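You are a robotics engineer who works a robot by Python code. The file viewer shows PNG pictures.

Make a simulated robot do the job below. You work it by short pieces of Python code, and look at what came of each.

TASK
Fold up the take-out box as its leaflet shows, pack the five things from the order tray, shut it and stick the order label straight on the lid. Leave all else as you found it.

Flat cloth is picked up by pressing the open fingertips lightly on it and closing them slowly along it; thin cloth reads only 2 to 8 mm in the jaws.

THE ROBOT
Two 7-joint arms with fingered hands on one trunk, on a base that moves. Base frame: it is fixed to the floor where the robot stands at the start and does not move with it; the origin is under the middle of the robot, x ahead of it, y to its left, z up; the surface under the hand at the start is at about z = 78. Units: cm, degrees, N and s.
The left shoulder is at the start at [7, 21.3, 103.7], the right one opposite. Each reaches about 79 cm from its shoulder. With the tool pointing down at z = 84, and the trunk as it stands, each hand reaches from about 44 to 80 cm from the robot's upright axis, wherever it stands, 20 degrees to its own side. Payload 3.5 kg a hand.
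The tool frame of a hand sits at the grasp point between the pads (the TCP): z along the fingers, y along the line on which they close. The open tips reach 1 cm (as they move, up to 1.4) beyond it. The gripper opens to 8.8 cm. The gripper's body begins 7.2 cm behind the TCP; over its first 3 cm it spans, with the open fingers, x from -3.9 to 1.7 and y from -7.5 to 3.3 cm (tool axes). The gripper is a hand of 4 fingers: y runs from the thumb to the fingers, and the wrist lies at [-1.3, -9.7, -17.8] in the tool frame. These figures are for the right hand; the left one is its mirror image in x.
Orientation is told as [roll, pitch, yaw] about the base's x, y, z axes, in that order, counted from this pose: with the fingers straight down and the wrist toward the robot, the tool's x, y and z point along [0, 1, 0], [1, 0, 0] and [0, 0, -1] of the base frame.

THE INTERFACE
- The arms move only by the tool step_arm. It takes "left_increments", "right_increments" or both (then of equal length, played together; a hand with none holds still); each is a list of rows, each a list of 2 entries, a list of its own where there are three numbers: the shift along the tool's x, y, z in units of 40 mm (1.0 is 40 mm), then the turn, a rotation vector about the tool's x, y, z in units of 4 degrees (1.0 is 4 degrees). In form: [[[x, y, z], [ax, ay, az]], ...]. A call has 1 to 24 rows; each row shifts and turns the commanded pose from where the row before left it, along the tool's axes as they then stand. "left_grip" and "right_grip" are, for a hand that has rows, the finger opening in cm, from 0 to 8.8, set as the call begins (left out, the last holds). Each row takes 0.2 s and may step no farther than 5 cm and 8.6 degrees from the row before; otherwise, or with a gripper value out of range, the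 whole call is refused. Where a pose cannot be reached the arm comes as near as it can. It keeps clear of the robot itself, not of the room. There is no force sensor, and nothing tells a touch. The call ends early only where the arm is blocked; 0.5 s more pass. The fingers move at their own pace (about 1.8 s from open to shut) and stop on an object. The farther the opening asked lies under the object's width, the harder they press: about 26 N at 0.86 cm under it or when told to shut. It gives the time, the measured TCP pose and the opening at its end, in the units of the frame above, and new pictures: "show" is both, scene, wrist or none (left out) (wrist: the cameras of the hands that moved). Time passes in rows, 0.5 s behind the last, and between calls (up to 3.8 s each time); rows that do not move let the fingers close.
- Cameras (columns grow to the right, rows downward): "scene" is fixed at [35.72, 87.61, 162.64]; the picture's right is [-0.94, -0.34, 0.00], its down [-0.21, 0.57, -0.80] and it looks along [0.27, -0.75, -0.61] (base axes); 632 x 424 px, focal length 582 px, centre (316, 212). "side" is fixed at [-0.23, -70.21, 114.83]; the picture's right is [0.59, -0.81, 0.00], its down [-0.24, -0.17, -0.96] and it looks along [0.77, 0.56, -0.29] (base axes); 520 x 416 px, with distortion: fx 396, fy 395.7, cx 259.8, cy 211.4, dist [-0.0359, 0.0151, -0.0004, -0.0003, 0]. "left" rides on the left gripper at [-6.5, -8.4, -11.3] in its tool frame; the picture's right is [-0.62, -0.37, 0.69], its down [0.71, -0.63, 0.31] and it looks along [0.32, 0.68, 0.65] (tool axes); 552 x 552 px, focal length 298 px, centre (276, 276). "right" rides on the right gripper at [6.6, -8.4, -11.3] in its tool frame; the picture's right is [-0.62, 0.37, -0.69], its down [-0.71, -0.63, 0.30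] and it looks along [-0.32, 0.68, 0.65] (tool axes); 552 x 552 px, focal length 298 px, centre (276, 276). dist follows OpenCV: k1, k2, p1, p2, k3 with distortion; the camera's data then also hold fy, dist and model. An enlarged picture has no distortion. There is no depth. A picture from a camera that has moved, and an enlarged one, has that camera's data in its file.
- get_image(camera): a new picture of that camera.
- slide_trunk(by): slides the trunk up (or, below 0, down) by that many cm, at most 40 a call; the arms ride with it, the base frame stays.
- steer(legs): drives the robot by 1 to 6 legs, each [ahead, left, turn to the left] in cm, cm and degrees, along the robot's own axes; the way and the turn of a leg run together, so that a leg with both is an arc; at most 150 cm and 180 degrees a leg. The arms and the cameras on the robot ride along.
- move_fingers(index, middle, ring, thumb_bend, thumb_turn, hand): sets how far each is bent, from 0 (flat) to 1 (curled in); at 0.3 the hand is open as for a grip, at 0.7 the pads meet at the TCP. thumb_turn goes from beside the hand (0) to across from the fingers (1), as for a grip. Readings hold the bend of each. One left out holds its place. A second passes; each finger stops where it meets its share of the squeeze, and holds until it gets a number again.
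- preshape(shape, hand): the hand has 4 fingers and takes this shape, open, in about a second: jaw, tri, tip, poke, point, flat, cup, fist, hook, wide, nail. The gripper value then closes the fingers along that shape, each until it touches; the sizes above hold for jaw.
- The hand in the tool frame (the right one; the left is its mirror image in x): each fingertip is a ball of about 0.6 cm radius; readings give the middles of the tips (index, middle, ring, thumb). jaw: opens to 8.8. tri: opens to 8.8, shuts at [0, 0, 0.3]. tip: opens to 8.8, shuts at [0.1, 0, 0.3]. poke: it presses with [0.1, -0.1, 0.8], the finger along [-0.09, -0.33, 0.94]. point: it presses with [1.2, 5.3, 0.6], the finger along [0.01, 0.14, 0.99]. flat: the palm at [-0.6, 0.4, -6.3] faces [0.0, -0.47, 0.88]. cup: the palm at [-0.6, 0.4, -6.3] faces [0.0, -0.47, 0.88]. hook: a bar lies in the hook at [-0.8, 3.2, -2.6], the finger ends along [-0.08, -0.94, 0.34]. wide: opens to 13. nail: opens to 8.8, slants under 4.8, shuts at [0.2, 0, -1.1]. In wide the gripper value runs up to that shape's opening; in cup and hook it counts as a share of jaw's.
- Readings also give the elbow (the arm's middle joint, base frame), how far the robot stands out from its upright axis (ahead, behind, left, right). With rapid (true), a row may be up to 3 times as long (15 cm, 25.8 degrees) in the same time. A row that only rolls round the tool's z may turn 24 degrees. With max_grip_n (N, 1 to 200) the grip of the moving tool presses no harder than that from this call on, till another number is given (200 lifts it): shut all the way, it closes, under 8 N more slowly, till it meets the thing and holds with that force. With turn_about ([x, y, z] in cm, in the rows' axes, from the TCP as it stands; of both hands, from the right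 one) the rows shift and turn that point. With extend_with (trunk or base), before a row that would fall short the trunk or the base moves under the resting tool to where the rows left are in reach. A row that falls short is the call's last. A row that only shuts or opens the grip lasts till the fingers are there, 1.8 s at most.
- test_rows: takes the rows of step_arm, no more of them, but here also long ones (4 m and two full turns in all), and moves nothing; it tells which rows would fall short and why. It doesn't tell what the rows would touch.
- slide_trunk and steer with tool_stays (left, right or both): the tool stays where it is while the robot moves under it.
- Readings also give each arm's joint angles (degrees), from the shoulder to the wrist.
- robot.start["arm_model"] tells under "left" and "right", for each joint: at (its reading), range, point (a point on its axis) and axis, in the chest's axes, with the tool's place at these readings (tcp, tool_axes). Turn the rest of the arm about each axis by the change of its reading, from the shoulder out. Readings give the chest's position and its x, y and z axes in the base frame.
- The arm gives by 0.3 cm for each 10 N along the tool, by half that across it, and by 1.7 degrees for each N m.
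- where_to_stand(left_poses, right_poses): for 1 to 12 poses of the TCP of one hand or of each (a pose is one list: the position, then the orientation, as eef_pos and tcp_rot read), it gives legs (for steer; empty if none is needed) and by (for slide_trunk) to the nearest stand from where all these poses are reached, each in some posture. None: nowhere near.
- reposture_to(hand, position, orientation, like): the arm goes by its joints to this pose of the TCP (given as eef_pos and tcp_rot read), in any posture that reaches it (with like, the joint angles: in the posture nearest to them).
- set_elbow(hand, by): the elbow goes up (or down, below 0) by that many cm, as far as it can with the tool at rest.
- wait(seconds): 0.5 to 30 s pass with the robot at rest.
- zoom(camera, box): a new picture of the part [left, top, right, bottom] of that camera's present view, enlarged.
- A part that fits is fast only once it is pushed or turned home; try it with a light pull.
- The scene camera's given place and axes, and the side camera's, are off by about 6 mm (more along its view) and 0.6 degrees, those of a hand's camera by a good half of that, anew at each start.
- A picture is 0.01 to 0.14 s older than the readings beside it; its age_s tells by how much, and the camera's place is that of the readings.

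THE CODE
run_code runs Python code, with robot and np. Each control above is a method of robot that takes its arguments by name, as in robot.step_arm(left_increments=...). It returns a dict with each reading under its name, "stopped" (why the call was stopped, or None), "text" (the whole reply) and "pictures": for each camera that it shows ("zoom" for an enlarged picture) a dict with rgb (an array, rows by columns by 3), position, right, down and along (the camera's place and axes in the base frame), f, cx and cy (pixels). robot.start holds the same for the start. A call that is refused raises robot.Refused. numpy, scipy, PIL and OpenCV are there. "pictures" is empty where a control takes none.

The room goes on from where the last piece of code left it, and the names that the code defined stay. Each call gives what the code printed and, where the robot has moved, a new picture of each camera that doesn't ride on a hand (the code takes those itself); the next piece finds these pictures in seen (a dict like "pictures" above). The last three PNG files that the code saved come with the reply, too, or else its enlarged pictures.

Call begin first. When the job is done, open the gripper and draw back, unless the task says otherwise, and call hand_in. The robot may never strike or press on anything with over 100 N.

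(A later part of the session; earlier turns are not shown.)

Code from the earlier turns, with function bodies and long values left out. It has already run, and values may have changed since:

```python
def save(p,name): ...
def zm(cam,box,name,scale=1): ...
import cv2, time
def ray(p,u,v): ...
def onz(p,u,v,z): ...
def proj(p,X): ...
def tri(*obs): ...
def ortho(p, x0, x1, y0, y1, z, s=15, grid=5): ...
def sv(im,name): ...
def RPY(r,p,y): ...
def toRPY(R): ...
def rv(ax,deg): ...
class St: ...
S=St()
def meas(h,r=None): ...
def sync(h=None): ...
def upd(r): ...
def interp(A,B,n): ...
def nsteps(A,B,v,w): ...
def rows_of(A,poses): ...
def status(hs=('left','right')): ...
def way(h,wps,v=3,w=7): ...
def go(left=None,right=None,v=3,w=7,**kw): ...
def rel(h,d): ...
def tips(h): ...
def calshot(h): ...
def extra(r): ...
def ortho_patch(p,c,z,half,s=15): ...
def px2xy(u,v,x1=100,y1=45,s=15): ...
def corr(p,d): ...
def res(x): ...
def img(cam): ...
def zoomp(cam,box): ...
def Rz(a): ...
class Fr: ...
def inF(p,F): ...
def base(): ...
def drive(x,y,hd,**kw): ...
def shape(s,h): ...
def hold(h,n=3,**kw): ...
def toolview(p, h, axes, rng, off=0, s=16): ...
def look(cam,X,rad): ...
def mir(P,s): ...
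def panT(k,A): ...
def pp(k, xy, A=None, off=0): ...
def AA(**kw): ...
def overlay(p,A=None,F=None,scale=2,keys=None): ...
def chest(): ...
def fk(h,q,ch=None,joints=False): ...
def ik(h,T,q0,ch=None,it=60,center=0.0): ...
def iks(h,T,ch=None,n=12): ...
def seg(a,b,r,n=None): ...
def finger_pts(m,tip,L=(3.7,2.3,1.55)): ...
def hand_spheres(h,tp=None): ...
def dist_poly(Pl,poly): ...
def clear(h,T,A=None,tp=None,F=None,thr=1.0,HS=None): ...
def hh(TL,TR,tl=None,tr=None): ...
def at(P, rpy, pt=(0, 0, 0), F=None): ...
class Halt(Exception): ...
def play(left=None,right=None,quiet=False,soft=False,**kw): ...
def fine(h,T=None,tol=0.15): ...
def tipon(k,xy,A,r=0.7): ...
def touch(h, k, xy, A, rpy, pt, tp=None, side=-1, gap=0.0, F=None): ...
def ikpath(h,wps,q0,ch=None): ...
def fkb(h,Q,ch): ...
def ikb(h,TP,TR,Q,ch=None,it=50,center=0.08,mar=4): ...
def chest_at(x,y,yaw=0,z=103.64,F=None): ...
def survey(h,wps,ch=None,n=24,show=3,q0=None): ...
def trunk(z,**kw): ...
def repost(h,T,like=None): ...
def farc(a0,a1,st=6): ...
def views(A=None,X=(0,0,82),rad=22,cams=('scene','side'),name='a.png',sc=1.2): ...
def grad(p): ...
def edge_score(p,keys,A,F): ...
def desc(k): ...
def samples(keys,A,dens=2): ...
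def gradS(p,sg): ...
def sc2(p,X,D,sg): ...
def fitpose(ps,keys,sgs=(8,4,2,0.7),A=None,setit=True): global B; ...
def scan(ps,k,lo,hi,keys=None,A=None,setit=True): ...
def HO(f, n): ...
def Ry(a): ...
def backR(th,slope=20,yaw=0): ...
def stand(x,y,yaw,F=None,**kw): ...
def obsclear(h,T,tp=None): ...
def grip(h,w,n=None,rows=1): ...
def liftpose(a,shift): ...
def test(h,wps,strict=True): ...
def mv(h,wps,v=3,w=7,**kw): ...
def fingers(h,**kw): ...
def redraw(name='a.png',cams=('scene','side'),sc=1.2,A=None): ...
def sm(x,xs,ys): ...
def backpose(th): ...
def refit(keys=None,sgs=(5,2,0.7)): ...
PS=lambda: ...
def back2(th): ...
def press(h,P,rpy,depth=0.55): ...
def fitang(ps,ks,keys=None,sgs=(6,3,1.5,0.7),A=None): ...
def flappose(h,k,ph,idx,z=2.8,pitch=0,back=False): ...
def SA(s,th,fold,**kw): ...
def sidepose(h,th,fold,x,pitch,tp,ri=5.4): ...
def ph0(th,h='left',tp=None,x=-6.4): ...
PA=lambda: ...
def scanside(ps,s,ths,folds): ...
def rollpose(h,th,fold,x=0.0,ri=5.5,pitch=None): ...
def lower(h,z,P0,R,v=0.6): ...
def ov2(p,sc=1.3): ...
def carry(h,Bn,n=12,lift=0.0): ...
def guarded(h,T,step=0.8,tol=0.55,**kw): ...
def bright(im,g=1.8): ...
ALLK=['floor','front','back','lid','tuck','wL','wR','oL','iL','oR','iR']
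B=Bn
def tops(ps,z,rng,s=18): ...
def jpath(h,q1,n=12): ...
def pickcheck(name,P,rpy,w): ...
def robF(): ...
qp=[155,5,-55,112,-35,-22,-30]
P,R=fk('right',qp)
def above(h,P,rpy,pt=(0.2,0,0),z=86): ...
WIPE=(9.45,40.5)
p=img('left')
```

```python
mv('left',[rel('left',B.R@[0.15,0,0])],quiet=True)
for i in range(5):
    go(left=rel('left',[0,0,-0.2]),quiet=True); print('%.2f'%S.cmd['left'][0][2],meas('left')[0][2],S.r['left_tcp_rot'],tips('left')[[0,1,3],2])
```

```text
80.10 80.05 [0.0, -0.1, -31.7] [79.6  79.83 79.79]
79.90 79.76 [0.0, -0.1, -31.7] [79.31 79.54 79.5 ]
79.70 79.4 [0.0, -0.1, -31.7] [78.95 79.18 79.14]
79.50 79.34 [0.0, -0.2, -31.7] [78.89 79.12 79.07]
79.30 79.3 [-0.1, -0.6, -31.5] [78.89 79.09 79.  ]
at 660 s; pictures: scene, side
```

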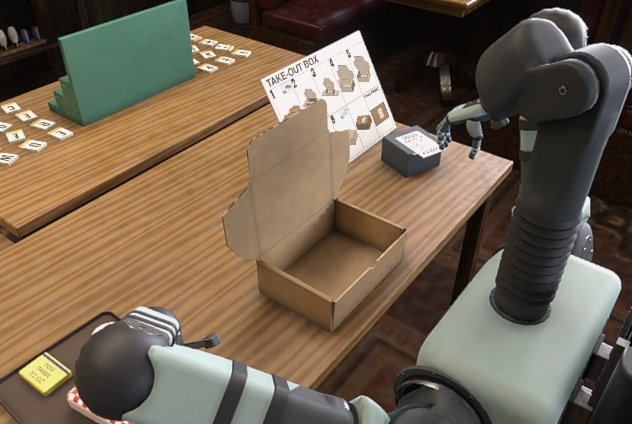

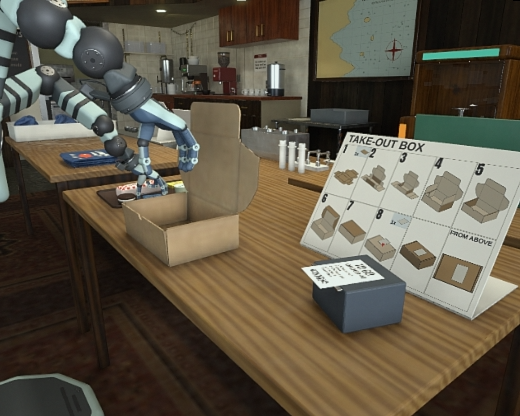

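```python
go(left=rel('left',[0,0,0.27]),quiet=True)
grip('left',0,6); hold('left',3); print(S.r['left_opening'])
mv('left',[rel('left',[0,0,3])],v=0.8); print(S.r['left_opening'])
p=img('left'); pz2=look('side',meas('left')[0],6)
sv(np.hstack([p['rgb'],np.pad(pz2['rgb'],((0,552-417),(0,0),(0,0)))]),'a.png')
```

```text
left opening 6.25 [[-0.76, 3.81, 0.3], [0.72, 3.79, 0.25], [2.01, -0.48, -4.75], [0.0, -3.57, 0.38]]
6.02
left pos [84.1  37.01 82.45] rpy [ -0.1  -0.2 -31.6] err [-0.17 -0.01 -0.12] 0.4deg open 6.02 q [126  32  33 105  25  10 -36]
6.02
at 664 s; pictures: scene, side, a.png
```

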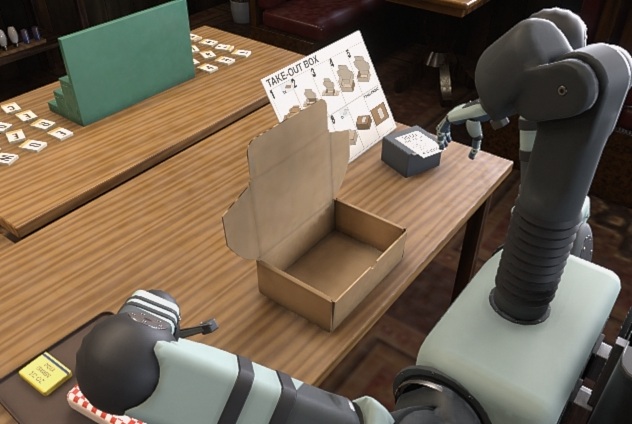

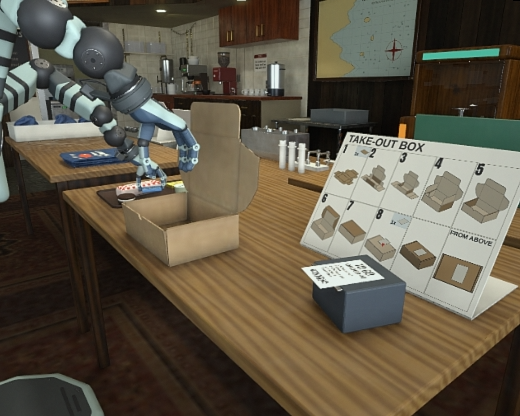

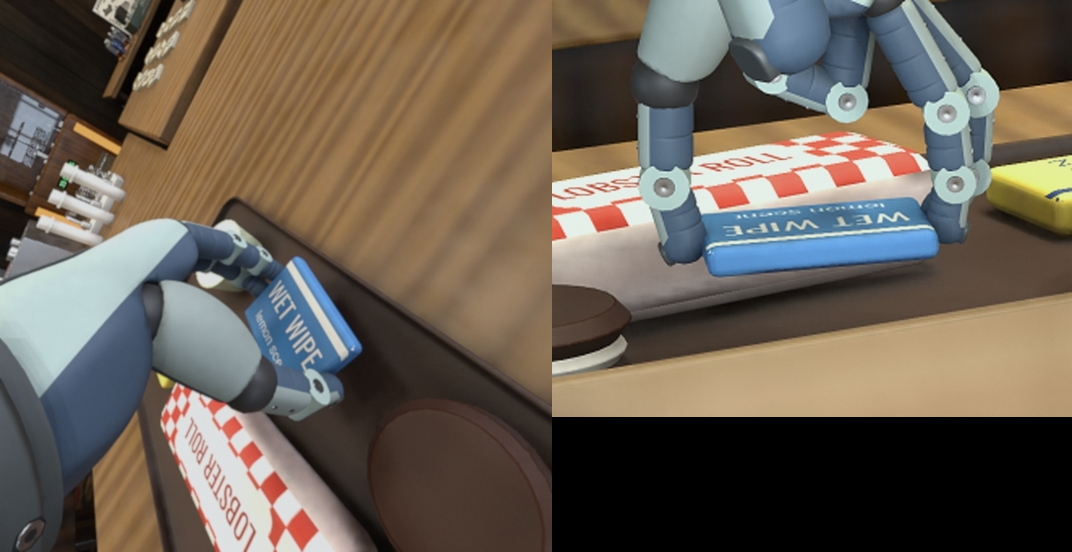

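```python
def tobox(standy,yaw,z=93):
    b=B.l(np.r_[base()[:2],0]); P=B.l(S.cmd['left'][0])
    mv('left',[(B.w([P[0],P[1],z]),S.cmd['left'][1])],quiet=True)
    mv('left',[at([-1-(-47-b[0]),b[1]+8,z],(0,0,yaw))],v=2.5,w=5,quiet=True)
    stand(-47,standy,0); print(B.l(meas('left')[0]),S.r['left_opening'])
def checkbox():
    views(None,(0,0,86),22); fitpose(PS(),ALLK,sgs=(3,.7)); 
tobox(2,0); checkbox()
Tp=at([3.5,8.0,79.45],(0,0,0)); print(clear('left',Tp,thr=1.2))
mv('left',[at([3.5,8.0,89],(0,0,0))]); fine('left')
guarded('left',at([3.5,8.0,80.2],(0,0,0)),step=1.2); fine('left'); guarded('left',Tp,step=0.4)
grip('left',6.8); hold('left',2)
mv('left',[rel('left',B.R@[-0.2,0,0.8]),rel('left',B.R@[-0.6,-0.5,13])],v=1.5)
sv(np.hstack([img('left')['rgb'],np.pad(look('scene',B.w([0,0,82]),16)['rgb'],((0,128),(0,0),(0,0)))]),'a.png')
```

```text
base [ 18.93  16.82 -16.9 ] None []
[-1.07  9.79 92.54] 6.02
pose shift [ 0.06 -0.  ] yaw 0.17 -> [63.48  1.21] -16.72 score 809
{('index', 'floor'): 0.75, ('index_tip', 'floor'): 0.32, ('middle', 'floor'): 0.73, ('middle_tip', 'floor'): 0.35, ('thumb', 'floor'): 0.7, ('thumb_tip', 'floor'): 0.22, ('index', 'back'): 0.39, ('index_tip', 'back'): 1.2, ('middle', 'back'): -0.05, ('middle_tip', 'back'): 1.13, ('palm', 'bL'): 0.75, ('palm', 'tL'): 0.74, ('palm', 'iL'): 0.73, ('index', 'table'): 0.95, ('index_tip', 'table'): 0.52, ('middle', 'table'): 0.93, ('middle_tip', 'table'): 0.55, ('thumb', 'table'): 0.91, ('thumb_tip', 'table'): 0.42}
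left pos [69.08  8.02 88.9 ] rpy [ -0.3   0.1 -16.6] err [-0.05  0.15 -0.1 ] 0.3deg open 6.02 q [137   9  46 114  47   7   9]
left pos [69.12  7.88 80.15] rpy [  0.2  -0.1 -17. ] err [-0.01  0.01 -0.05] 0.4deg open 6.02 q [124   4  40 112  43  20  10]
left pos [69.25  7.78 79.46] rpy [  0.2  -0.2 -17.1] err [ 0.12 -0.09  0.01] 0.5deg open 6.01 q [123   4  39 111  42  20  10]
left opening 6.73 [[-0.72, 4.02, 0.22], [0.66, 4.18, 0.35], [2.12, -0.42, -5.52], [0.01, -3.97, 0.22]]
left pos [68.49  7.51 92.23] rpy [  0.2  -0.1 -17. ] err [ 0.08 -0.05 -0.22] 0.4deg open 6.64 q [142   9  47 114  48   2   9]
at 682 s; pictures: scene, side, a.png
```

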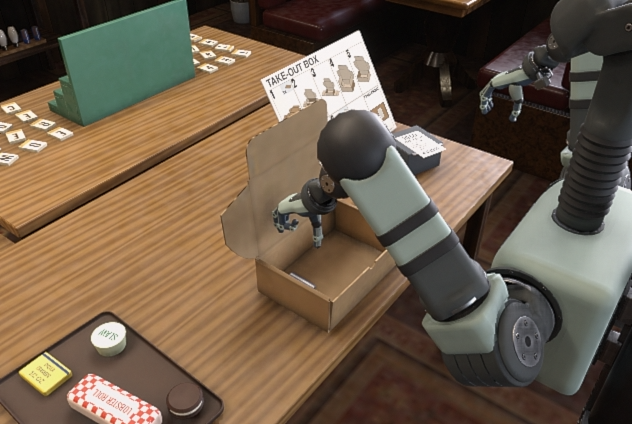

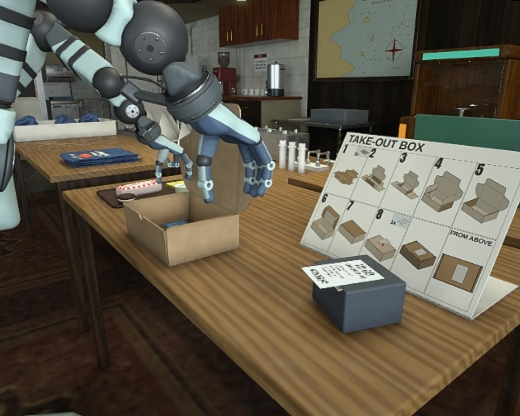

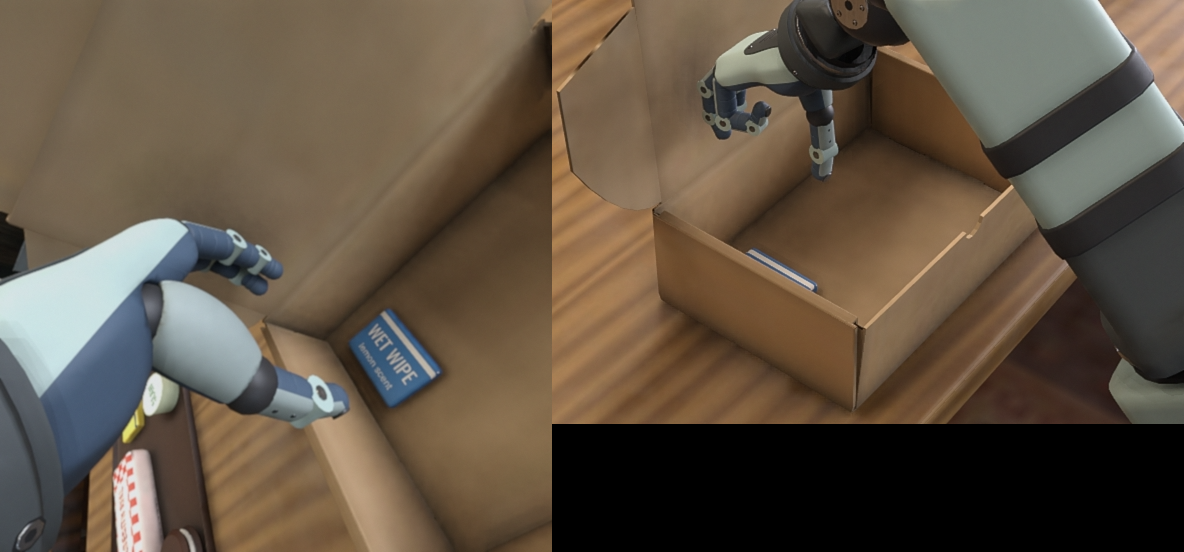

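```python
mv('left',[at([-2,12,95],(0,0,-10)),at([-6,28,96],(0,0,-50))])
stand(-39,26,-10); print(B.l(meas('left')[0]),B.l(meas('right')[0]))
shape('jaw','left'); grip('left',7.2)
CR=(24.3,51.8); RC=(0,0,-88.5)
mv('left',[at([*CR,90],RC,(0.4,0,0))])
above('left',CR,RC,(0.4,0,0),z=83)
guarded('left',at([*CR,80.6],RC,(0.4,0,0)),step=1.0); fine('left')
print(B.l(tips('left')))
p=img('left'); sv(np.hstack([cv2.resize(p['rgb'],None,fx=1.1,fy=1.1),np.pad(ortho(inF(p,B),14,34,42,60,79.6,s=30,grid=2),((0,607-600),(0,0),(0,0)))]),'a.png')
```

```text
left pos [66.05 29.66 95.91] rpy [ -0.2  -0.1 -67. ] err [ 0.26 -0.09 -0.09] 0.4deg open 6.64 q [156  74  44 123  58 -24 -83]
base [ 33.68  37.34 -26.8 ] None []
[ 6.18 44.77 95.82] [-13.12 -25.4  102.04]
left opening 7.29 [[-0.55, 4.01, 0.34], [0.9, 4.17, 0.31], [2.33, 4.28, -0.06], [0.03, -3.85, 0.33]]
left pos [101.37  43.85  90.22] rpy [   0.     0.1 -105. ] err [ 0.1  -0.09  0.22] 0.2deg open 7.04 q [ 117   38   31   48   29  -74 -124]
left pos [101.42  43.85  83.06] rpy [  -0.1    0.  -105.2] err [ 0.15 -0.09  0.06] 0.1deg open 7.04 q [ 108   40   34   48   23  -69 -123]
left pos [101.13  44.    80.68] rpy [  -0.2   -0.1 -105.3] err [-0.14  0.06  0.08] 0.2deg open 7.04 q [ 105   40   35   48   21  -67 -123]
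[[23.61 47.63 80.23]
 [25.   47.67 80.22]
 [26.43 47.59 80.59]
 [23.92 55.97 80.37]]
at 697 s; pictures: scene, side, a.png
```

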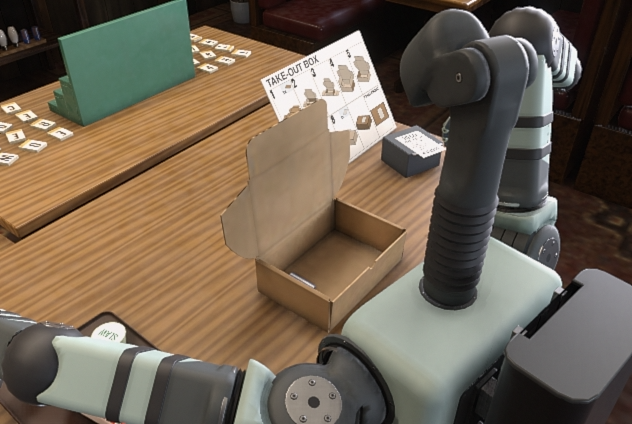

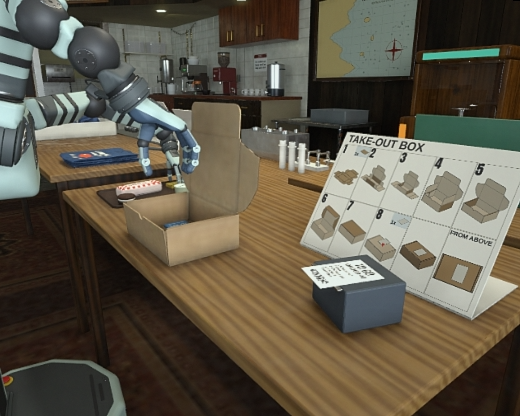

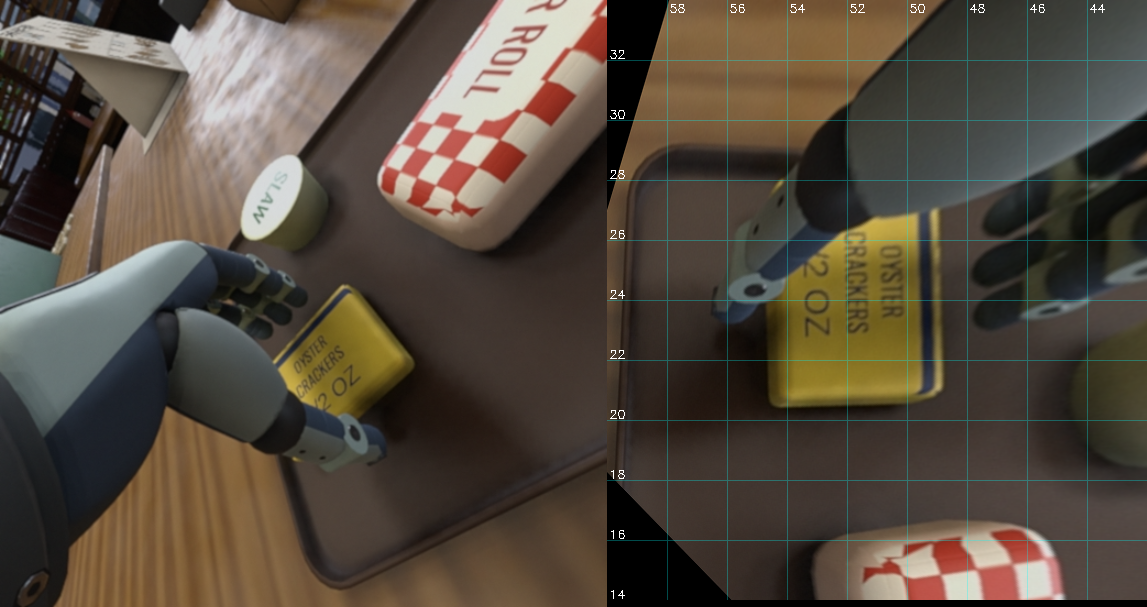

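```python
guarded('left',at([*CR,79.45],RC,(0.4,0,0)),step=0.6)
grip('left',0,6); hold('left',4); print(S.r['left_opening'])
mv('left',[rel('left',[0,0,3])],v=0.8); print(S.r['left_opening'])
def tobox(standy,yaw,z=93):
    P=B.l(S.cmd['left'][0])
    mv('left',[(B.w([P[0],P[1],z]),S.cmd['left'][1])],quiet=True)
    mv('left',[(robF().w([44,14,z]),B.R@RPY(0,0,yaw))],v=2.5,w=5,quiet=True)
    stand(-47,standy,0); print(B.l(meas('left')[0]),S.r['left_opening'])
    if S.r['left_opening']<3: raise Halt('lost it')
tobox(2,-80); checkbox()
Tp=at([-3.6,7.0,79.5],(0,0,-90),(0.4,0,0)); print({k:v for k,v in clear('left',Tp,thr=1.2).items() if k[1] not in('floor','table')})
def setdown(Tp,openw):
    mv('left',[(Tp[0]+[0,0,10.5],Tp[1])]); fine('left')
    guarded('left',(Tp[0]+[0,0,0.8],Tp[1]),step=1.2); fine('left'); guarded('left',Tp,step=0.4)
    grip('left',openw); hold('left',2)
    mv('left',[rel('left',[0,0,4])],v=1); mv('left',[rel('left',[0,0,9.5])],v=2)
    sv(np.hstack([img('left')['rgb'],np.pad(look('scene',B.w([0,0,82]),16)['rgb'],((0,128),(0,0),(0,0)))]),'a.png')
setdown(Tp,6.3)
```

```text
left pos [101.29  44.04  79.46] rpy [   0.2    0.3 -105.2] err [0.02 0.1  0.01] 0.4deg open 7.04 q [ 103   40   36   48   20  -66 -123]
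left opening 5.07 [[-0.44, 2.99, 0.28], [1.02, 3.01, 0.26], [2.34, 2.88, 0.03], [0.03, -3.38, 0.21]]
4.56
left pos [101.22  44.03  82.4 ] rpy [   0.2    0.3 -105.2] err [-0.05  0.09 -0.05] 0.4deg open 4.42 q [ 108   40   34   50   22  -67 -123]
4.42
base [ 19.29  16.61 -16.  ] None []
[-3.3  16.44 92.71] 4.37
pose shift [0.15 0.02] yaw -0.76 -> [63.63  1.19] -17.48 score 773
{('thumb', 'iL'): 0.88}
left pos [61.98  8.92 90.07] rpy [   0.2    0.3 -107.5] err [ 0.06 -0.15  0.07] 0.4deg open 4.29 q [125  34  56 110  27 -29 -91]
left pos [61.99  9.16 80.15] rpy [   0.2   -0.2 -107.9] err [ 0.07  0.09 -0.15] 0.5deg open 4.29 q [ 112   32   51  109   21  -18 -100]
left pos [61.91  9.08 79.64] rpy [   0.3   -0.1 -107.4] err [-0.01  0.01  0.14] 0.3deg open 4.29 q [ 112   31   50  108   21  -18 -100]
left opening 6.08 [[-0.54, 3.63, 0.25], [0.96, 3.68, 0.33], [2.32, 3.83, 0.09], [-0.07, -3.84, 0.27]]
left pos [61.77  9.19 83.54] rpy [   0.2   -0.1 -107.4] err [-0.15  0.12  0.04] 0.2deg open 6.08 q [117  33  53 110  24 -22 -96]
left pos [61.6   9.07 93.01] rpy [   0.2   -0.1 -107.4] err [-0.32  0.    0.01] 0.2deg open 6.08 q [129  34  57 111  28 -32 -89]
at 724 s; pictures: scene, side, a.png
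```

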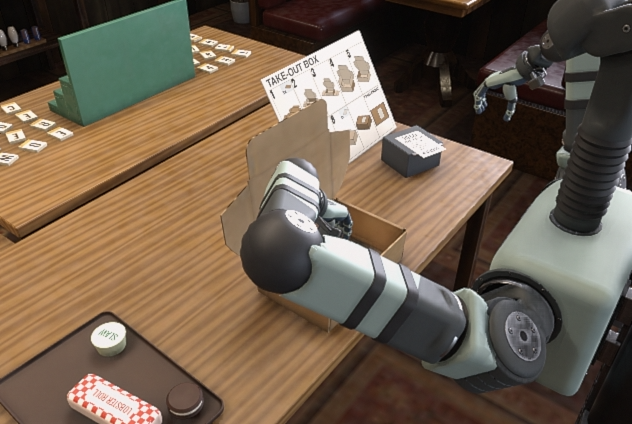

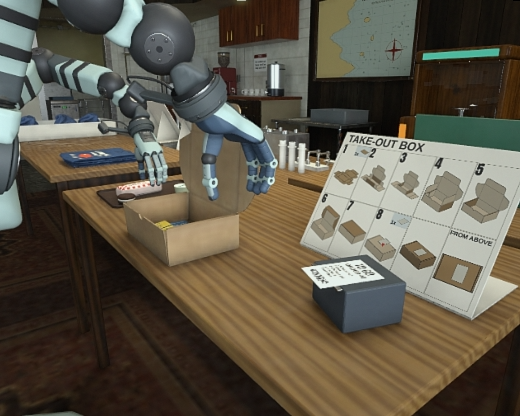

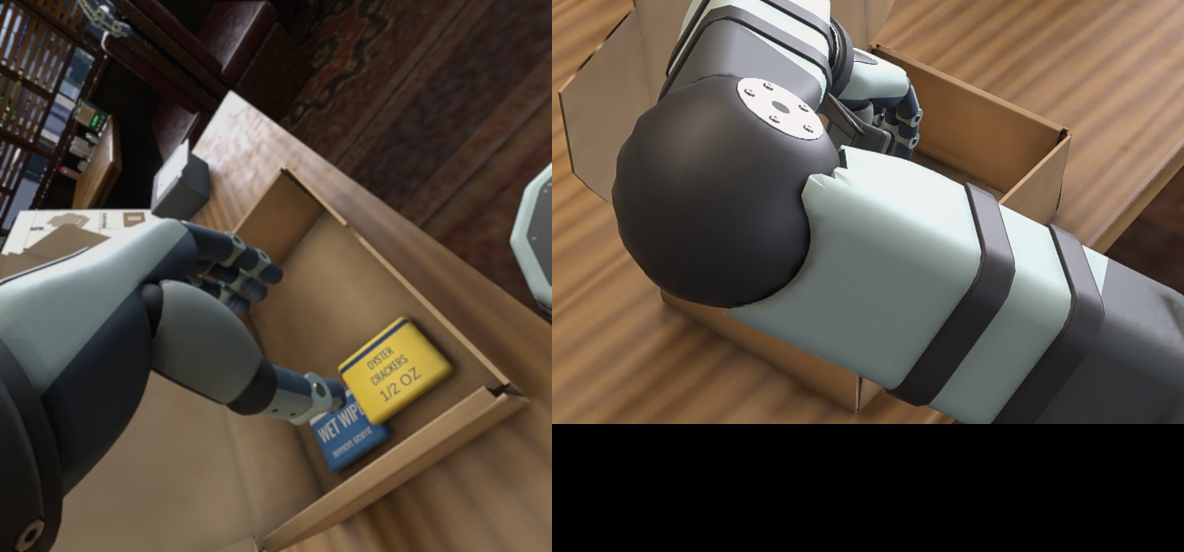

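```python
p=img('left'); sv(ortho(inF(p,B),-11,11,-14,14,79.4,s=22,grid=2),'b.png')
def totray(x,y,yaw,hy):
    P=B.l(S.cmd['left'][0]); mv('left',[(robF().w([42,24,96]),B.R@RPY(0,0,hy))],quiet=True)
    stand(x,y,yaw); print(B.l(meas('left')[0]))
totray(-43,22,0,-40)
shape('tri','left'); grip('left',8)
SL=(21.1,40.75); RS=(0,0,-25)
above('left',SL,RS,(0.1,0,0),z=85)
guarded('left',at([*SL,82.3],RS,(0.1,0,0)),step=1.0); fine('left')
print(B.l(tips('left')))
p=img('left'); sv(np.hstack([cv2.resize(p['rgb'],None,fx=1.1,fy=1.1),np.pad(ortho(inF(p,B),11,31,32,50,81.4,s=30,grid=2),((0,607-600),(0,0),(0,0)))]),'a.png')
```

```text
base [ 28.87  34.59 -17.6 ] None []
[-0.81 45.26 95.9 ]
left opening 7.88 [[-0.73, 4.64, 0.31], [0.74, 4.52, 0.33], [1.99, -0.63, -4.71], [0.04, -4.62, 0.24]]
left pos [96.19 33.75 85.18] rpy [ -0.2   0.2 -42.7] err [0.26 0.11 0.18] 0.4deg open 7.88 q [113  32  50  77  32 -10 -62]
left pos [95.69 33.41 82.12] rpy [ -0.2   0.3 -42.6] err [-0.24 -0.23 -0.18] 0.4deg open 7.88 q [110  32  50  78  29  -7 -61]
[[24.9  37.94 82.16]
 [25.41 39.32 82.13]
 [21.37 42.77 87.  ]
 [16.85 42.58 82.26]]
at 740 s; pictures: scene, side, b.png, a.png
```

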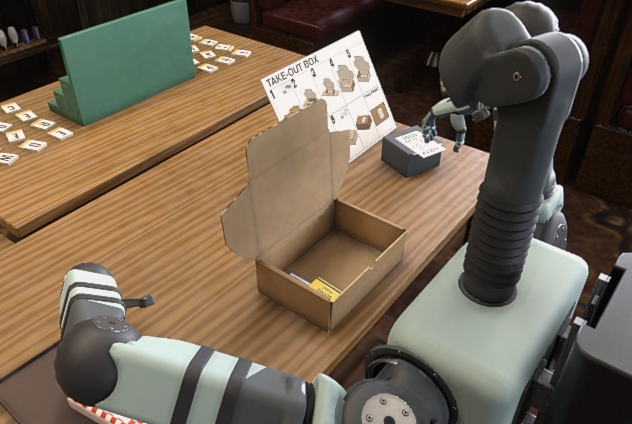

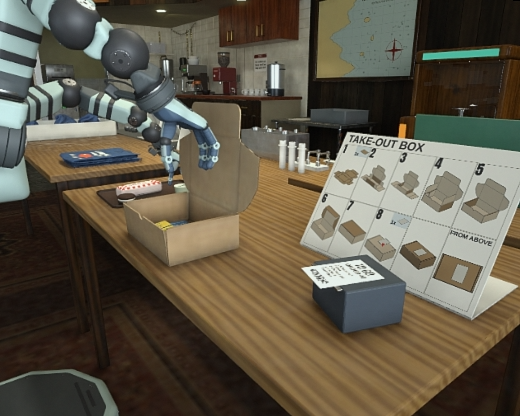

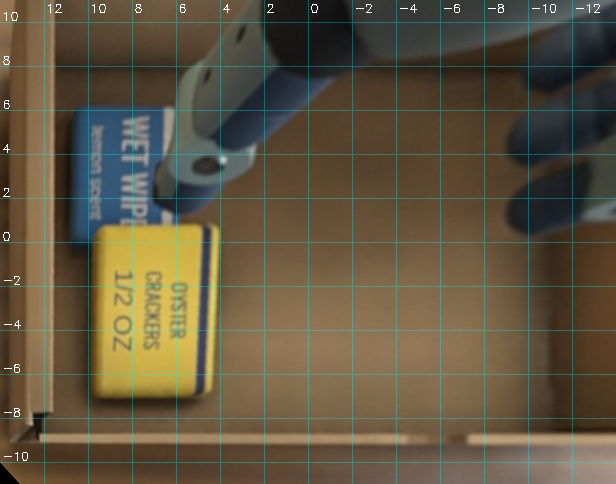

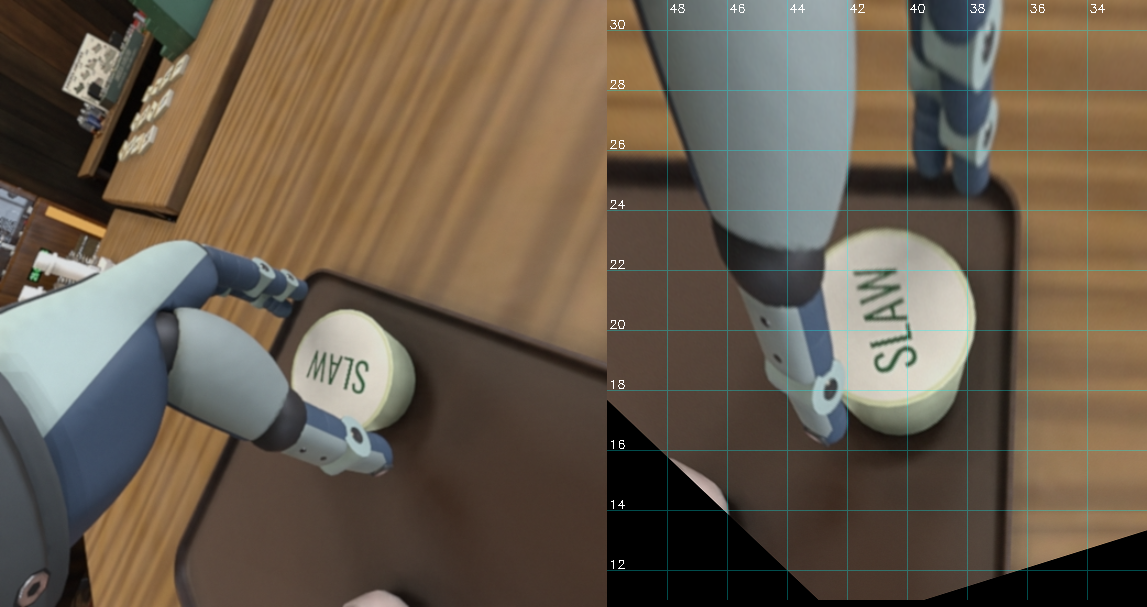

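```python
BT=Fr(63.42,1.23,-16.89)
SL=(20.5,40.8)
mv('left',[at([*SL,82.3],RS,(0.1,0,0))],quiet=True); fine('left')
guarded('left',at([*SL,80.4],RS,(0.1,0,0)),step=0.7)
grip('left',0,7); hold('left',5); print(S.r['left_opening'])
mv('left',[rel('left',[0,0,3])],v=0.8); print(S.r['left_opening'],S.r['left_fingertips'])
pz2=look('side',meas('left')[0],6); sv(np.hstack([img('left')['rgb'],np.pad(pz2['rgb'],((0,552-417),(0,0),(0,0)))]),'b.png')
tobox(-8,-30,z=94); checkbox()
Tp=at([-3.6,-7.2,80.5],(0,0,-30),(0.1,0,0)); print({k:v for k,v in clear('left',Tp,thr=1.2).items() if k[1] not in('floor','table')})
setdown(Tp,7.0)
```

```text
left pos [95.29 33.98 80.54] rpy [ -0.2   0.3 -42.7] err [-0.08  0.11  0.14] 0.4deg open 7.88 q [108  33  48  78  27  -5 -62]
left opening 5.28 [[-0.72, 3.18, 0.35], [0.69, 3.39, 0.28], [2.11, -0.62, -4.53], [0.03, -3.21, 0.08]]
4.98
left pos [95.18 33.98 83.52] rpy [ -0.2   0.3 -42.7] err [-0.19  0.11  0.12] 0.4deg open 4.98 q [112  33  49  80  30  -7 -60]
4.98 [[-0.72, 3.18, 0.35], [0.73, 3.28, 0.35], [2.06, -0.37, -5.52], [-0.03, -3.01, 0.2]]
base [ 16.74   6.7  -17.7 ] None []
[-3.22  5.46 94.16] 5.05
pose shift [0.   0.01] yaw -0.15 -> [63.64  1.2 ] -17.63 score 749
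{}
left pos [58.17 -4.62 90.79] rpy [ -0.1  -0.1 -47.5] err [ 0.22  0.02 -0.21] 0.2deg open 5.03 q [132  21  63 126  48  10 -17]
left pos [57.93 -4.55 81.49] rpy [ -0.1  -0.1 -47.5] err [-0.02  0.09  0.19] 0.2deg open 5.03 q [118  17  55 125  42  26 -20]
left pos [58.   -4.77 80.55] rpy [  0.3   0.  -47.7] err [ 0.05 -0.13  0.05] 0.3deg open 5.03 q [117  16  55 124  42  28 -20]
left opening 7.21 [[-0.64, 4.14, 0.42], [0.7, 4.12, 0.29], [2.13, -0.62, -4.67], [0.07, -4.25, 0.27]]
left pos [57.83 -4.76 84.46] rpy [  0.3   0.  -47.7] err [-0.12 -0.12 -0.04] 0.3deg open 7.21 q [123  17  58 126  44  22 -17]
left pos [57.72 -4.58 94.14] rpy [  0.3   0.  -47.7] err [-0.23  0.06  0.14] 0.3deg open 7.21 q [136  22  65 125  50   5 -15]
at 768 s; pictures: scene, side, b.png, a.png
```

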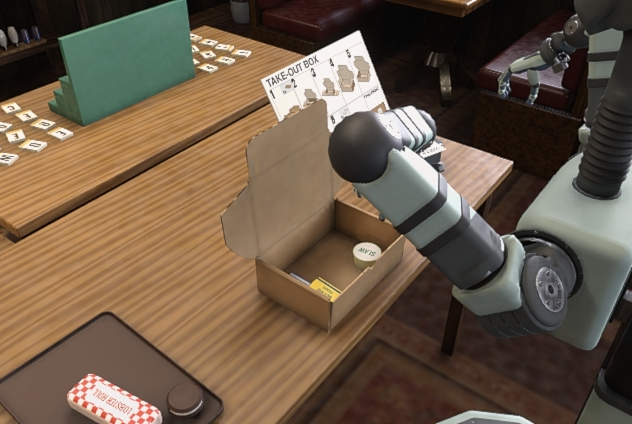

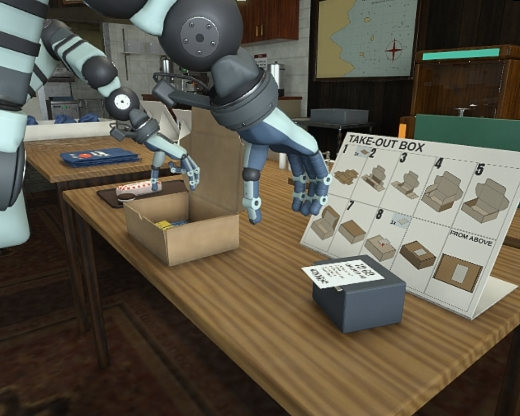

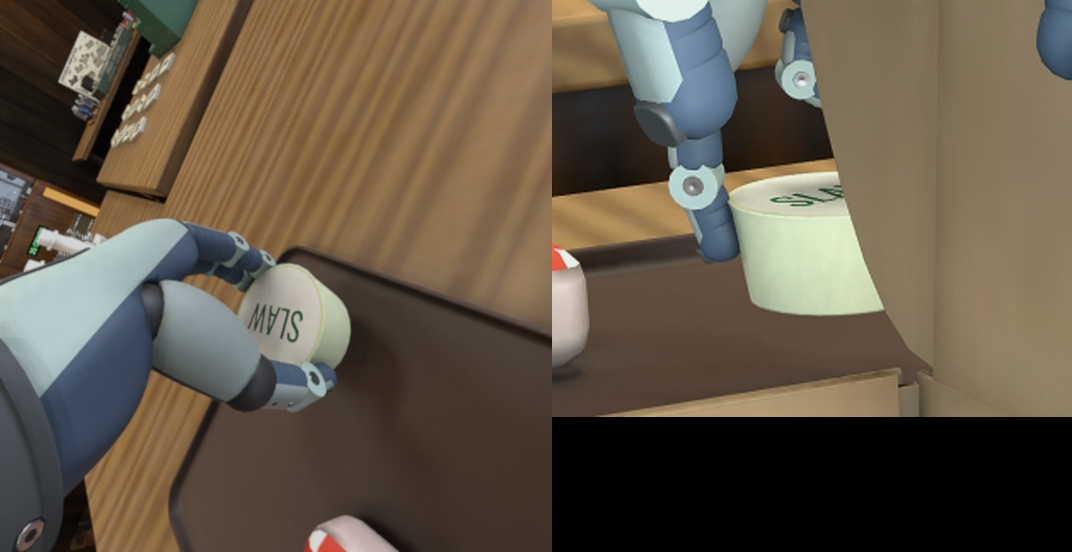

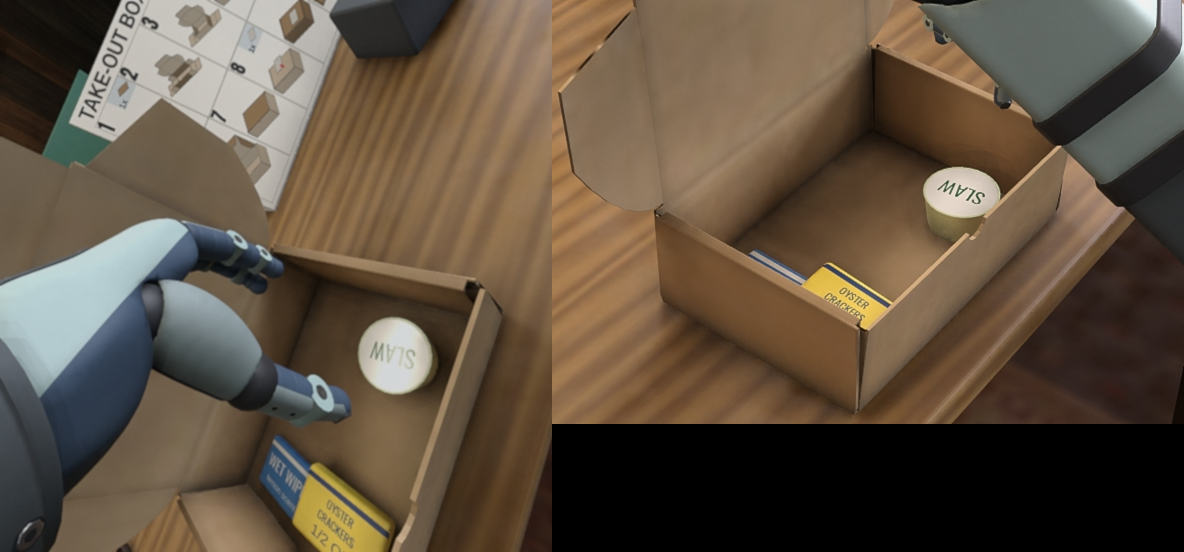

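```python
totray(-50,22,0,-30)
grip('left',8)
PI=(0.9,41.1); RP=(0,0,-25)
T=at([*PI,85],RP,(0.1,0,0),BT); mv('left',[T]); fine('left')
guarded('left',at([*PI,82],RP,(0.1,0,0),BT),step=1.0); fine('left')
print(BT.l(tips('left')))
p=img('left'); sv(np.hstack([cv2.resize(p['rgb'],None,fx=1.1,fy=1.1),np.pad(ortho(inF(p,BT),-9,11,32,50,80.6,s=30,grid=2),((0,607-600),(0,0),(0,0)))]),'a.png')
```

```text
base [ 22.13  37.64 -17.1 ] None []
[-8.4  45.56 95.82]
left opening 8.1 [[-0.68, 4.58, 0.39], [0.73, 4.51, 0.28], [2.13, -0.62, -4.67], [-0.02, -4.67, 0.21]]
left pos [76.13 40.21 85.21] rpy [ -0.3   0.  -41.8] err [-0.03 -0.01  0.21] 0.3deg open 8.03 q [125  49  47 116  38  10 -52]
left pos [76.26 40.43 82.09] rpy [ -0.2   0.1 -41.9] err [0.1  0.21 0.09] 0.2deg open 8.03 q [120  49  47 115  35  13 -54]
[[ 4.8  38.38 81.57]
 [ 5.34 39.68 81.68]
 [ 1.26 43.11 86.63]
 [-3.3  42.89 81.73]]
at 779 s; pictures: scene, side, a.png
```

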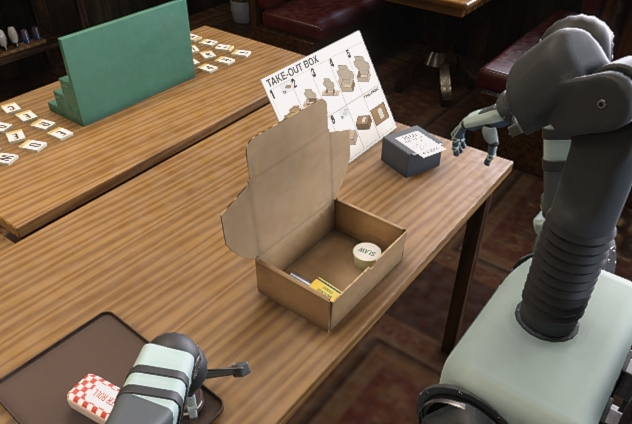

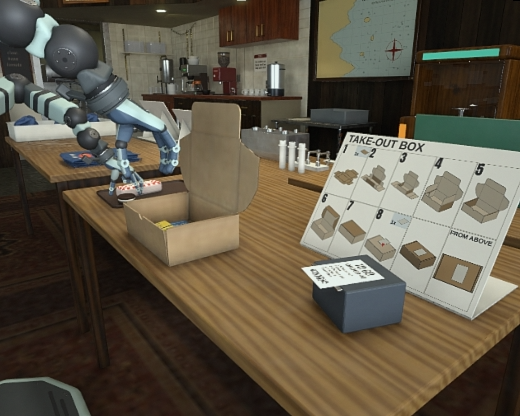

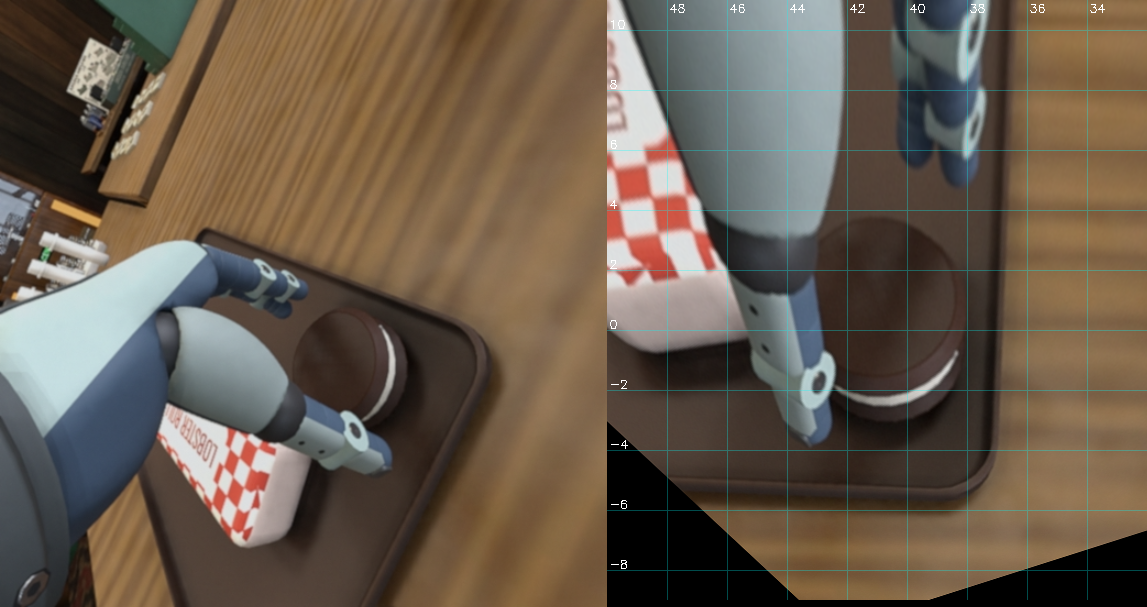

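```python
guarded('left',at([0.85,41.05,79.95],RP,(0.1,0,0),BT),step=0.7)
grip('left',0,5); hold('left',5); print(S.r['left_opening'])
mv('left',[rel('left',[0,0,3])],v=0.8); print(S.r['left_opening'],S.r['left_fingertips'])
sv(img('left')['rgb'],'b.png')
tobox(-8,-10,z=94); checkbox()
Tp=at([-3.3,0,80.05],(0,0,-8),(0.1,0,0)); print({k:v for k,v in clear('left',Tp,thr=1.2).items() if k[1] not in('floor','table')})
setdown(Tp,7.0)
```

```text
left pos [76.   40.19 79.96] rpy [  0.3   0.  -41.8] err [-0.09  0.    0.01] 0.3deg open 8.03 q [117  48  46 115  32  16 -56]
left opening 5.42 [[-0.64, 2.89, 0.4], [0.76, 3.31, 0.31], [2.13, -0.62, -4.67], [0.03, -3.59, 0.26]]
4.85
left pos [76.23 40.21 82.87] rpy [  0.3  -0.1 -41.8] err [ 0.14  0.02 -0.08] 0.3deg open 4.48 q [121  48  47 116  35  13 -53]
4.48 [[-0.69, 2.68, 0.26], [0.74, 2.78, 0.36], [2.08, -0.39, -5.37], [0.0, -3.12, 0.19]]
base [ 16.25   7.03 -17.6 ] None []
[-3.12  5.5  93.88] 4.26
pose shift [0.01 0.01] yaw 0.03 -> [63.65  1.21] -17.60 score 759
{}
left pos [60.42  2.02 90.4 ] rpy [ -0.2   0.  -25.8] err [-0.04 -0.1  -0.15] 0.3deg open 4.32 q [136  24  59 132  58  13   5]
left pos [60.38  2.28 80.81] rpy [  0.3  -0.3 -25.7] err [-0.08  0.16 -0.04] 0.4deg open 4.2 q [121  18  51 130  54  31   6]
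left pos [60.6   2.02 80.19] rpy [  0.    0.3 -25.7] err [ 0.14 -0.1   0.14] 0.3deg open 4.2 q [119  18  50 129  53  32   4]
left opening 7.11 [[-0.71, 4.13, 0.45], [0.72, 4.14, 0.32], [2.16, -0.53, -4.73], [-0.02, -4.28, 0.32]]
left pos [60.5   2.25 84.27] rpy [  0.    0.3 -25.7] err [0.04 0.13 0.22] 0.3deg open 7.14 q [126  21  54 131  56  24   6]
left pos [60.61  2.04 93.69] rpy [  0.    0.3 -25.7] err [ 0.15 -0.08  0.14] 0.3deg open 7.14 q [140  25  61 130  60   6   3]
at 805 s; pictures: scene, side, b.png, a.png
```

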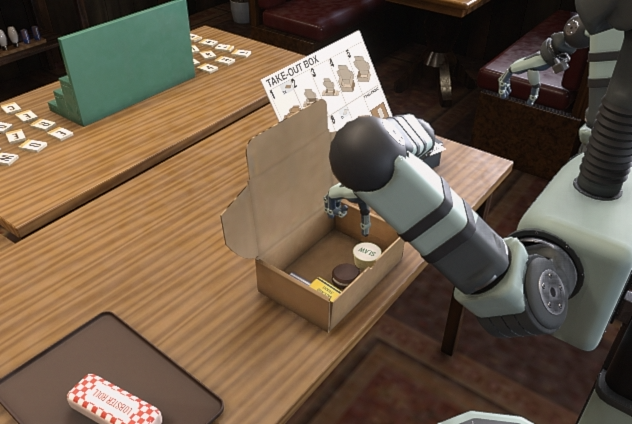

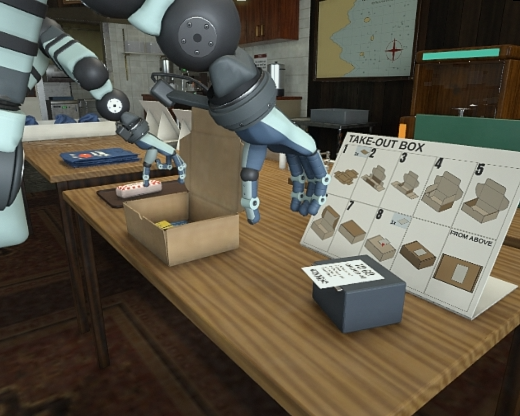

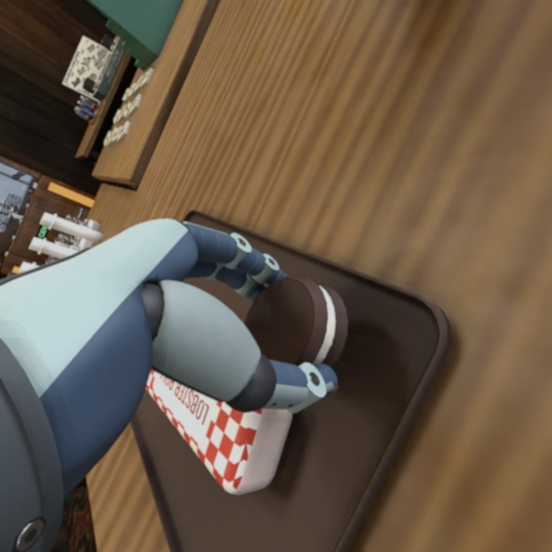

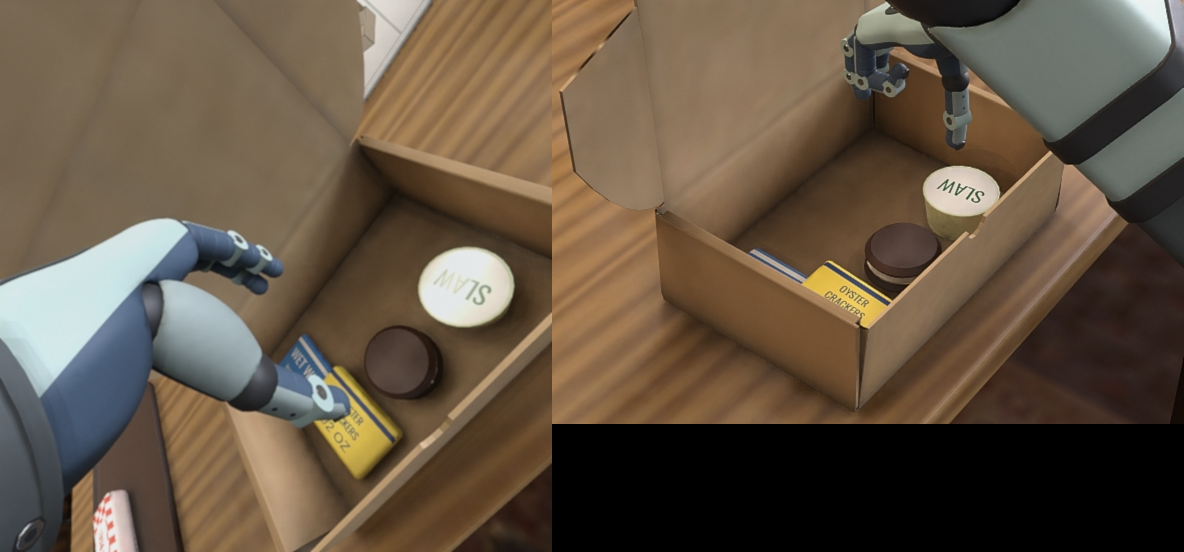

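```python
totray(-44,24,0,-60)
shape('jaw','left'); grip('left',7.8)
RO=(8.4,49.3); RR=(0,-6,-81.8)
T=at([*RO,86],RR,(0.5,0,0),BT); mv('left',[T]); fine('left')
guarded('left',at([*RO,83],RR,(0.5,0,0),BT),step=1.0); fine('left')
print(BT.l(tips('left')))
p=img('left'); sv(np.hstack([cv2.resize(p['rgb'],None,fx=1.1,fy=1.1),np.pad(ortho(inF(p,BT),-2,18,40,58,81.6,s=30,grid=2),((0,607-600),(0,0),(0,0)))]),'a.png')
```

```text
base [ 29.25  38.18 -17.1 ] None []
[-1.87 49.05 96.09]
left opening 7.83 [[-0.46, 4.51, 0.25], [0.91, 4.46, 0.31], [2.29, 4.5, 0.06], [0.05, -4.23, 0.22]]
left pos [85.2  45.98 86.01] rpy [  0.   -5.9 -98.8] err [-0.09 -0.06  0.01] 0.1deg open 7.89 q [ 120   51   44   88   28  -47 -116]
left pos [85.29 45.83 82.97] rpy [  0.   -5.9 -98.8] err [ 0.   -0.21 -0.03] 0.1deg open 7.89 q [ 116   51   43   87   25  -45 -117]
[[ 8.06 44.81 82.98]
 [ 9.41 45.05 82.92]
 [10.78 45.24 83.17]
 [ 7.19 53.8  81.97]]
at 818 s; pictures: scene, side, a.png
```

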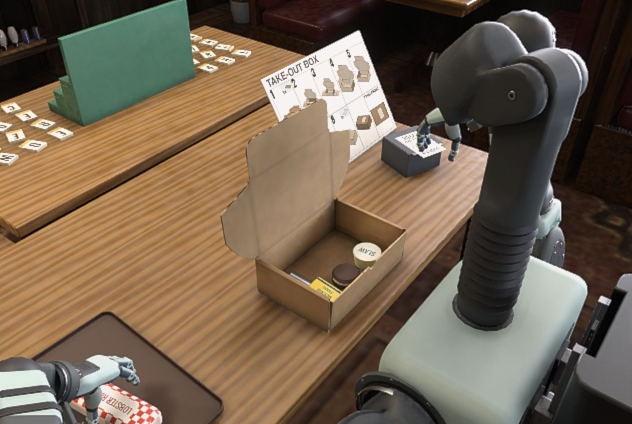

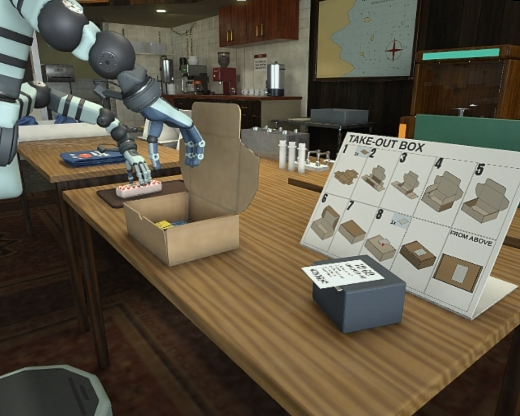

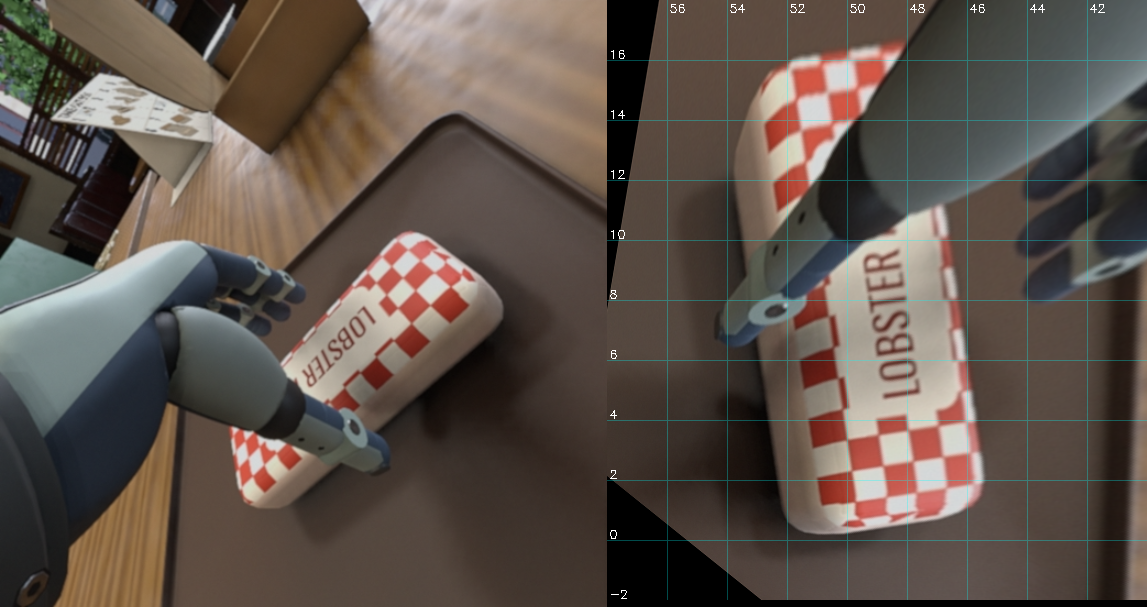

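```python
guarded('left',at([8.45,49.3,80.7],RR,(0.5,0,0),BT),step=0.7)
grip('left',0,10); hold('left',4); print(S.r['left_opening'])
mv('left',[rel('left',[0,0,3])],v=0.6); hold('left',5); print(S.r['left_opening'],S.r['left_fingertips'])
pz2=look('side',meas('left')[0],9); sv(np.hstack([img('left')['rgb'],np.pad(pz2['rgb'],((0,552-417),(0,0),(0,0)))]),'a.png')
```

```text
left pos [85.41 46.08 80.41] rpy [  0.1  -6.4 -98.8] err [ 0.08  0.06 -0.29] 0.4deg open 7.89 q [ 112   51   43   86   22  -44 -118]
left opening 5.56 [[-0.57, 3.06, 0.47], [0.89, 3.05, 0.27], [2.34, 3.21, 0.0], [0.07, -3.52, 0.3]]
5.43
left pos [85.25 45.93 83.54] rpy [  0.1  -6.4 -98.7] err [-0.08 -0.09 -0.16] 0.4deg open 5.39 q [ 116   52   45   87   27  -45 -118]
5.38 [[-0.57, 3.06, 0.47], [0.89, 3.05, 0.27], [2.36, 3.12, 0.09], [0.08, -3.54, 0.33]]
at 827 s; pictures: scene, side, a.png
```

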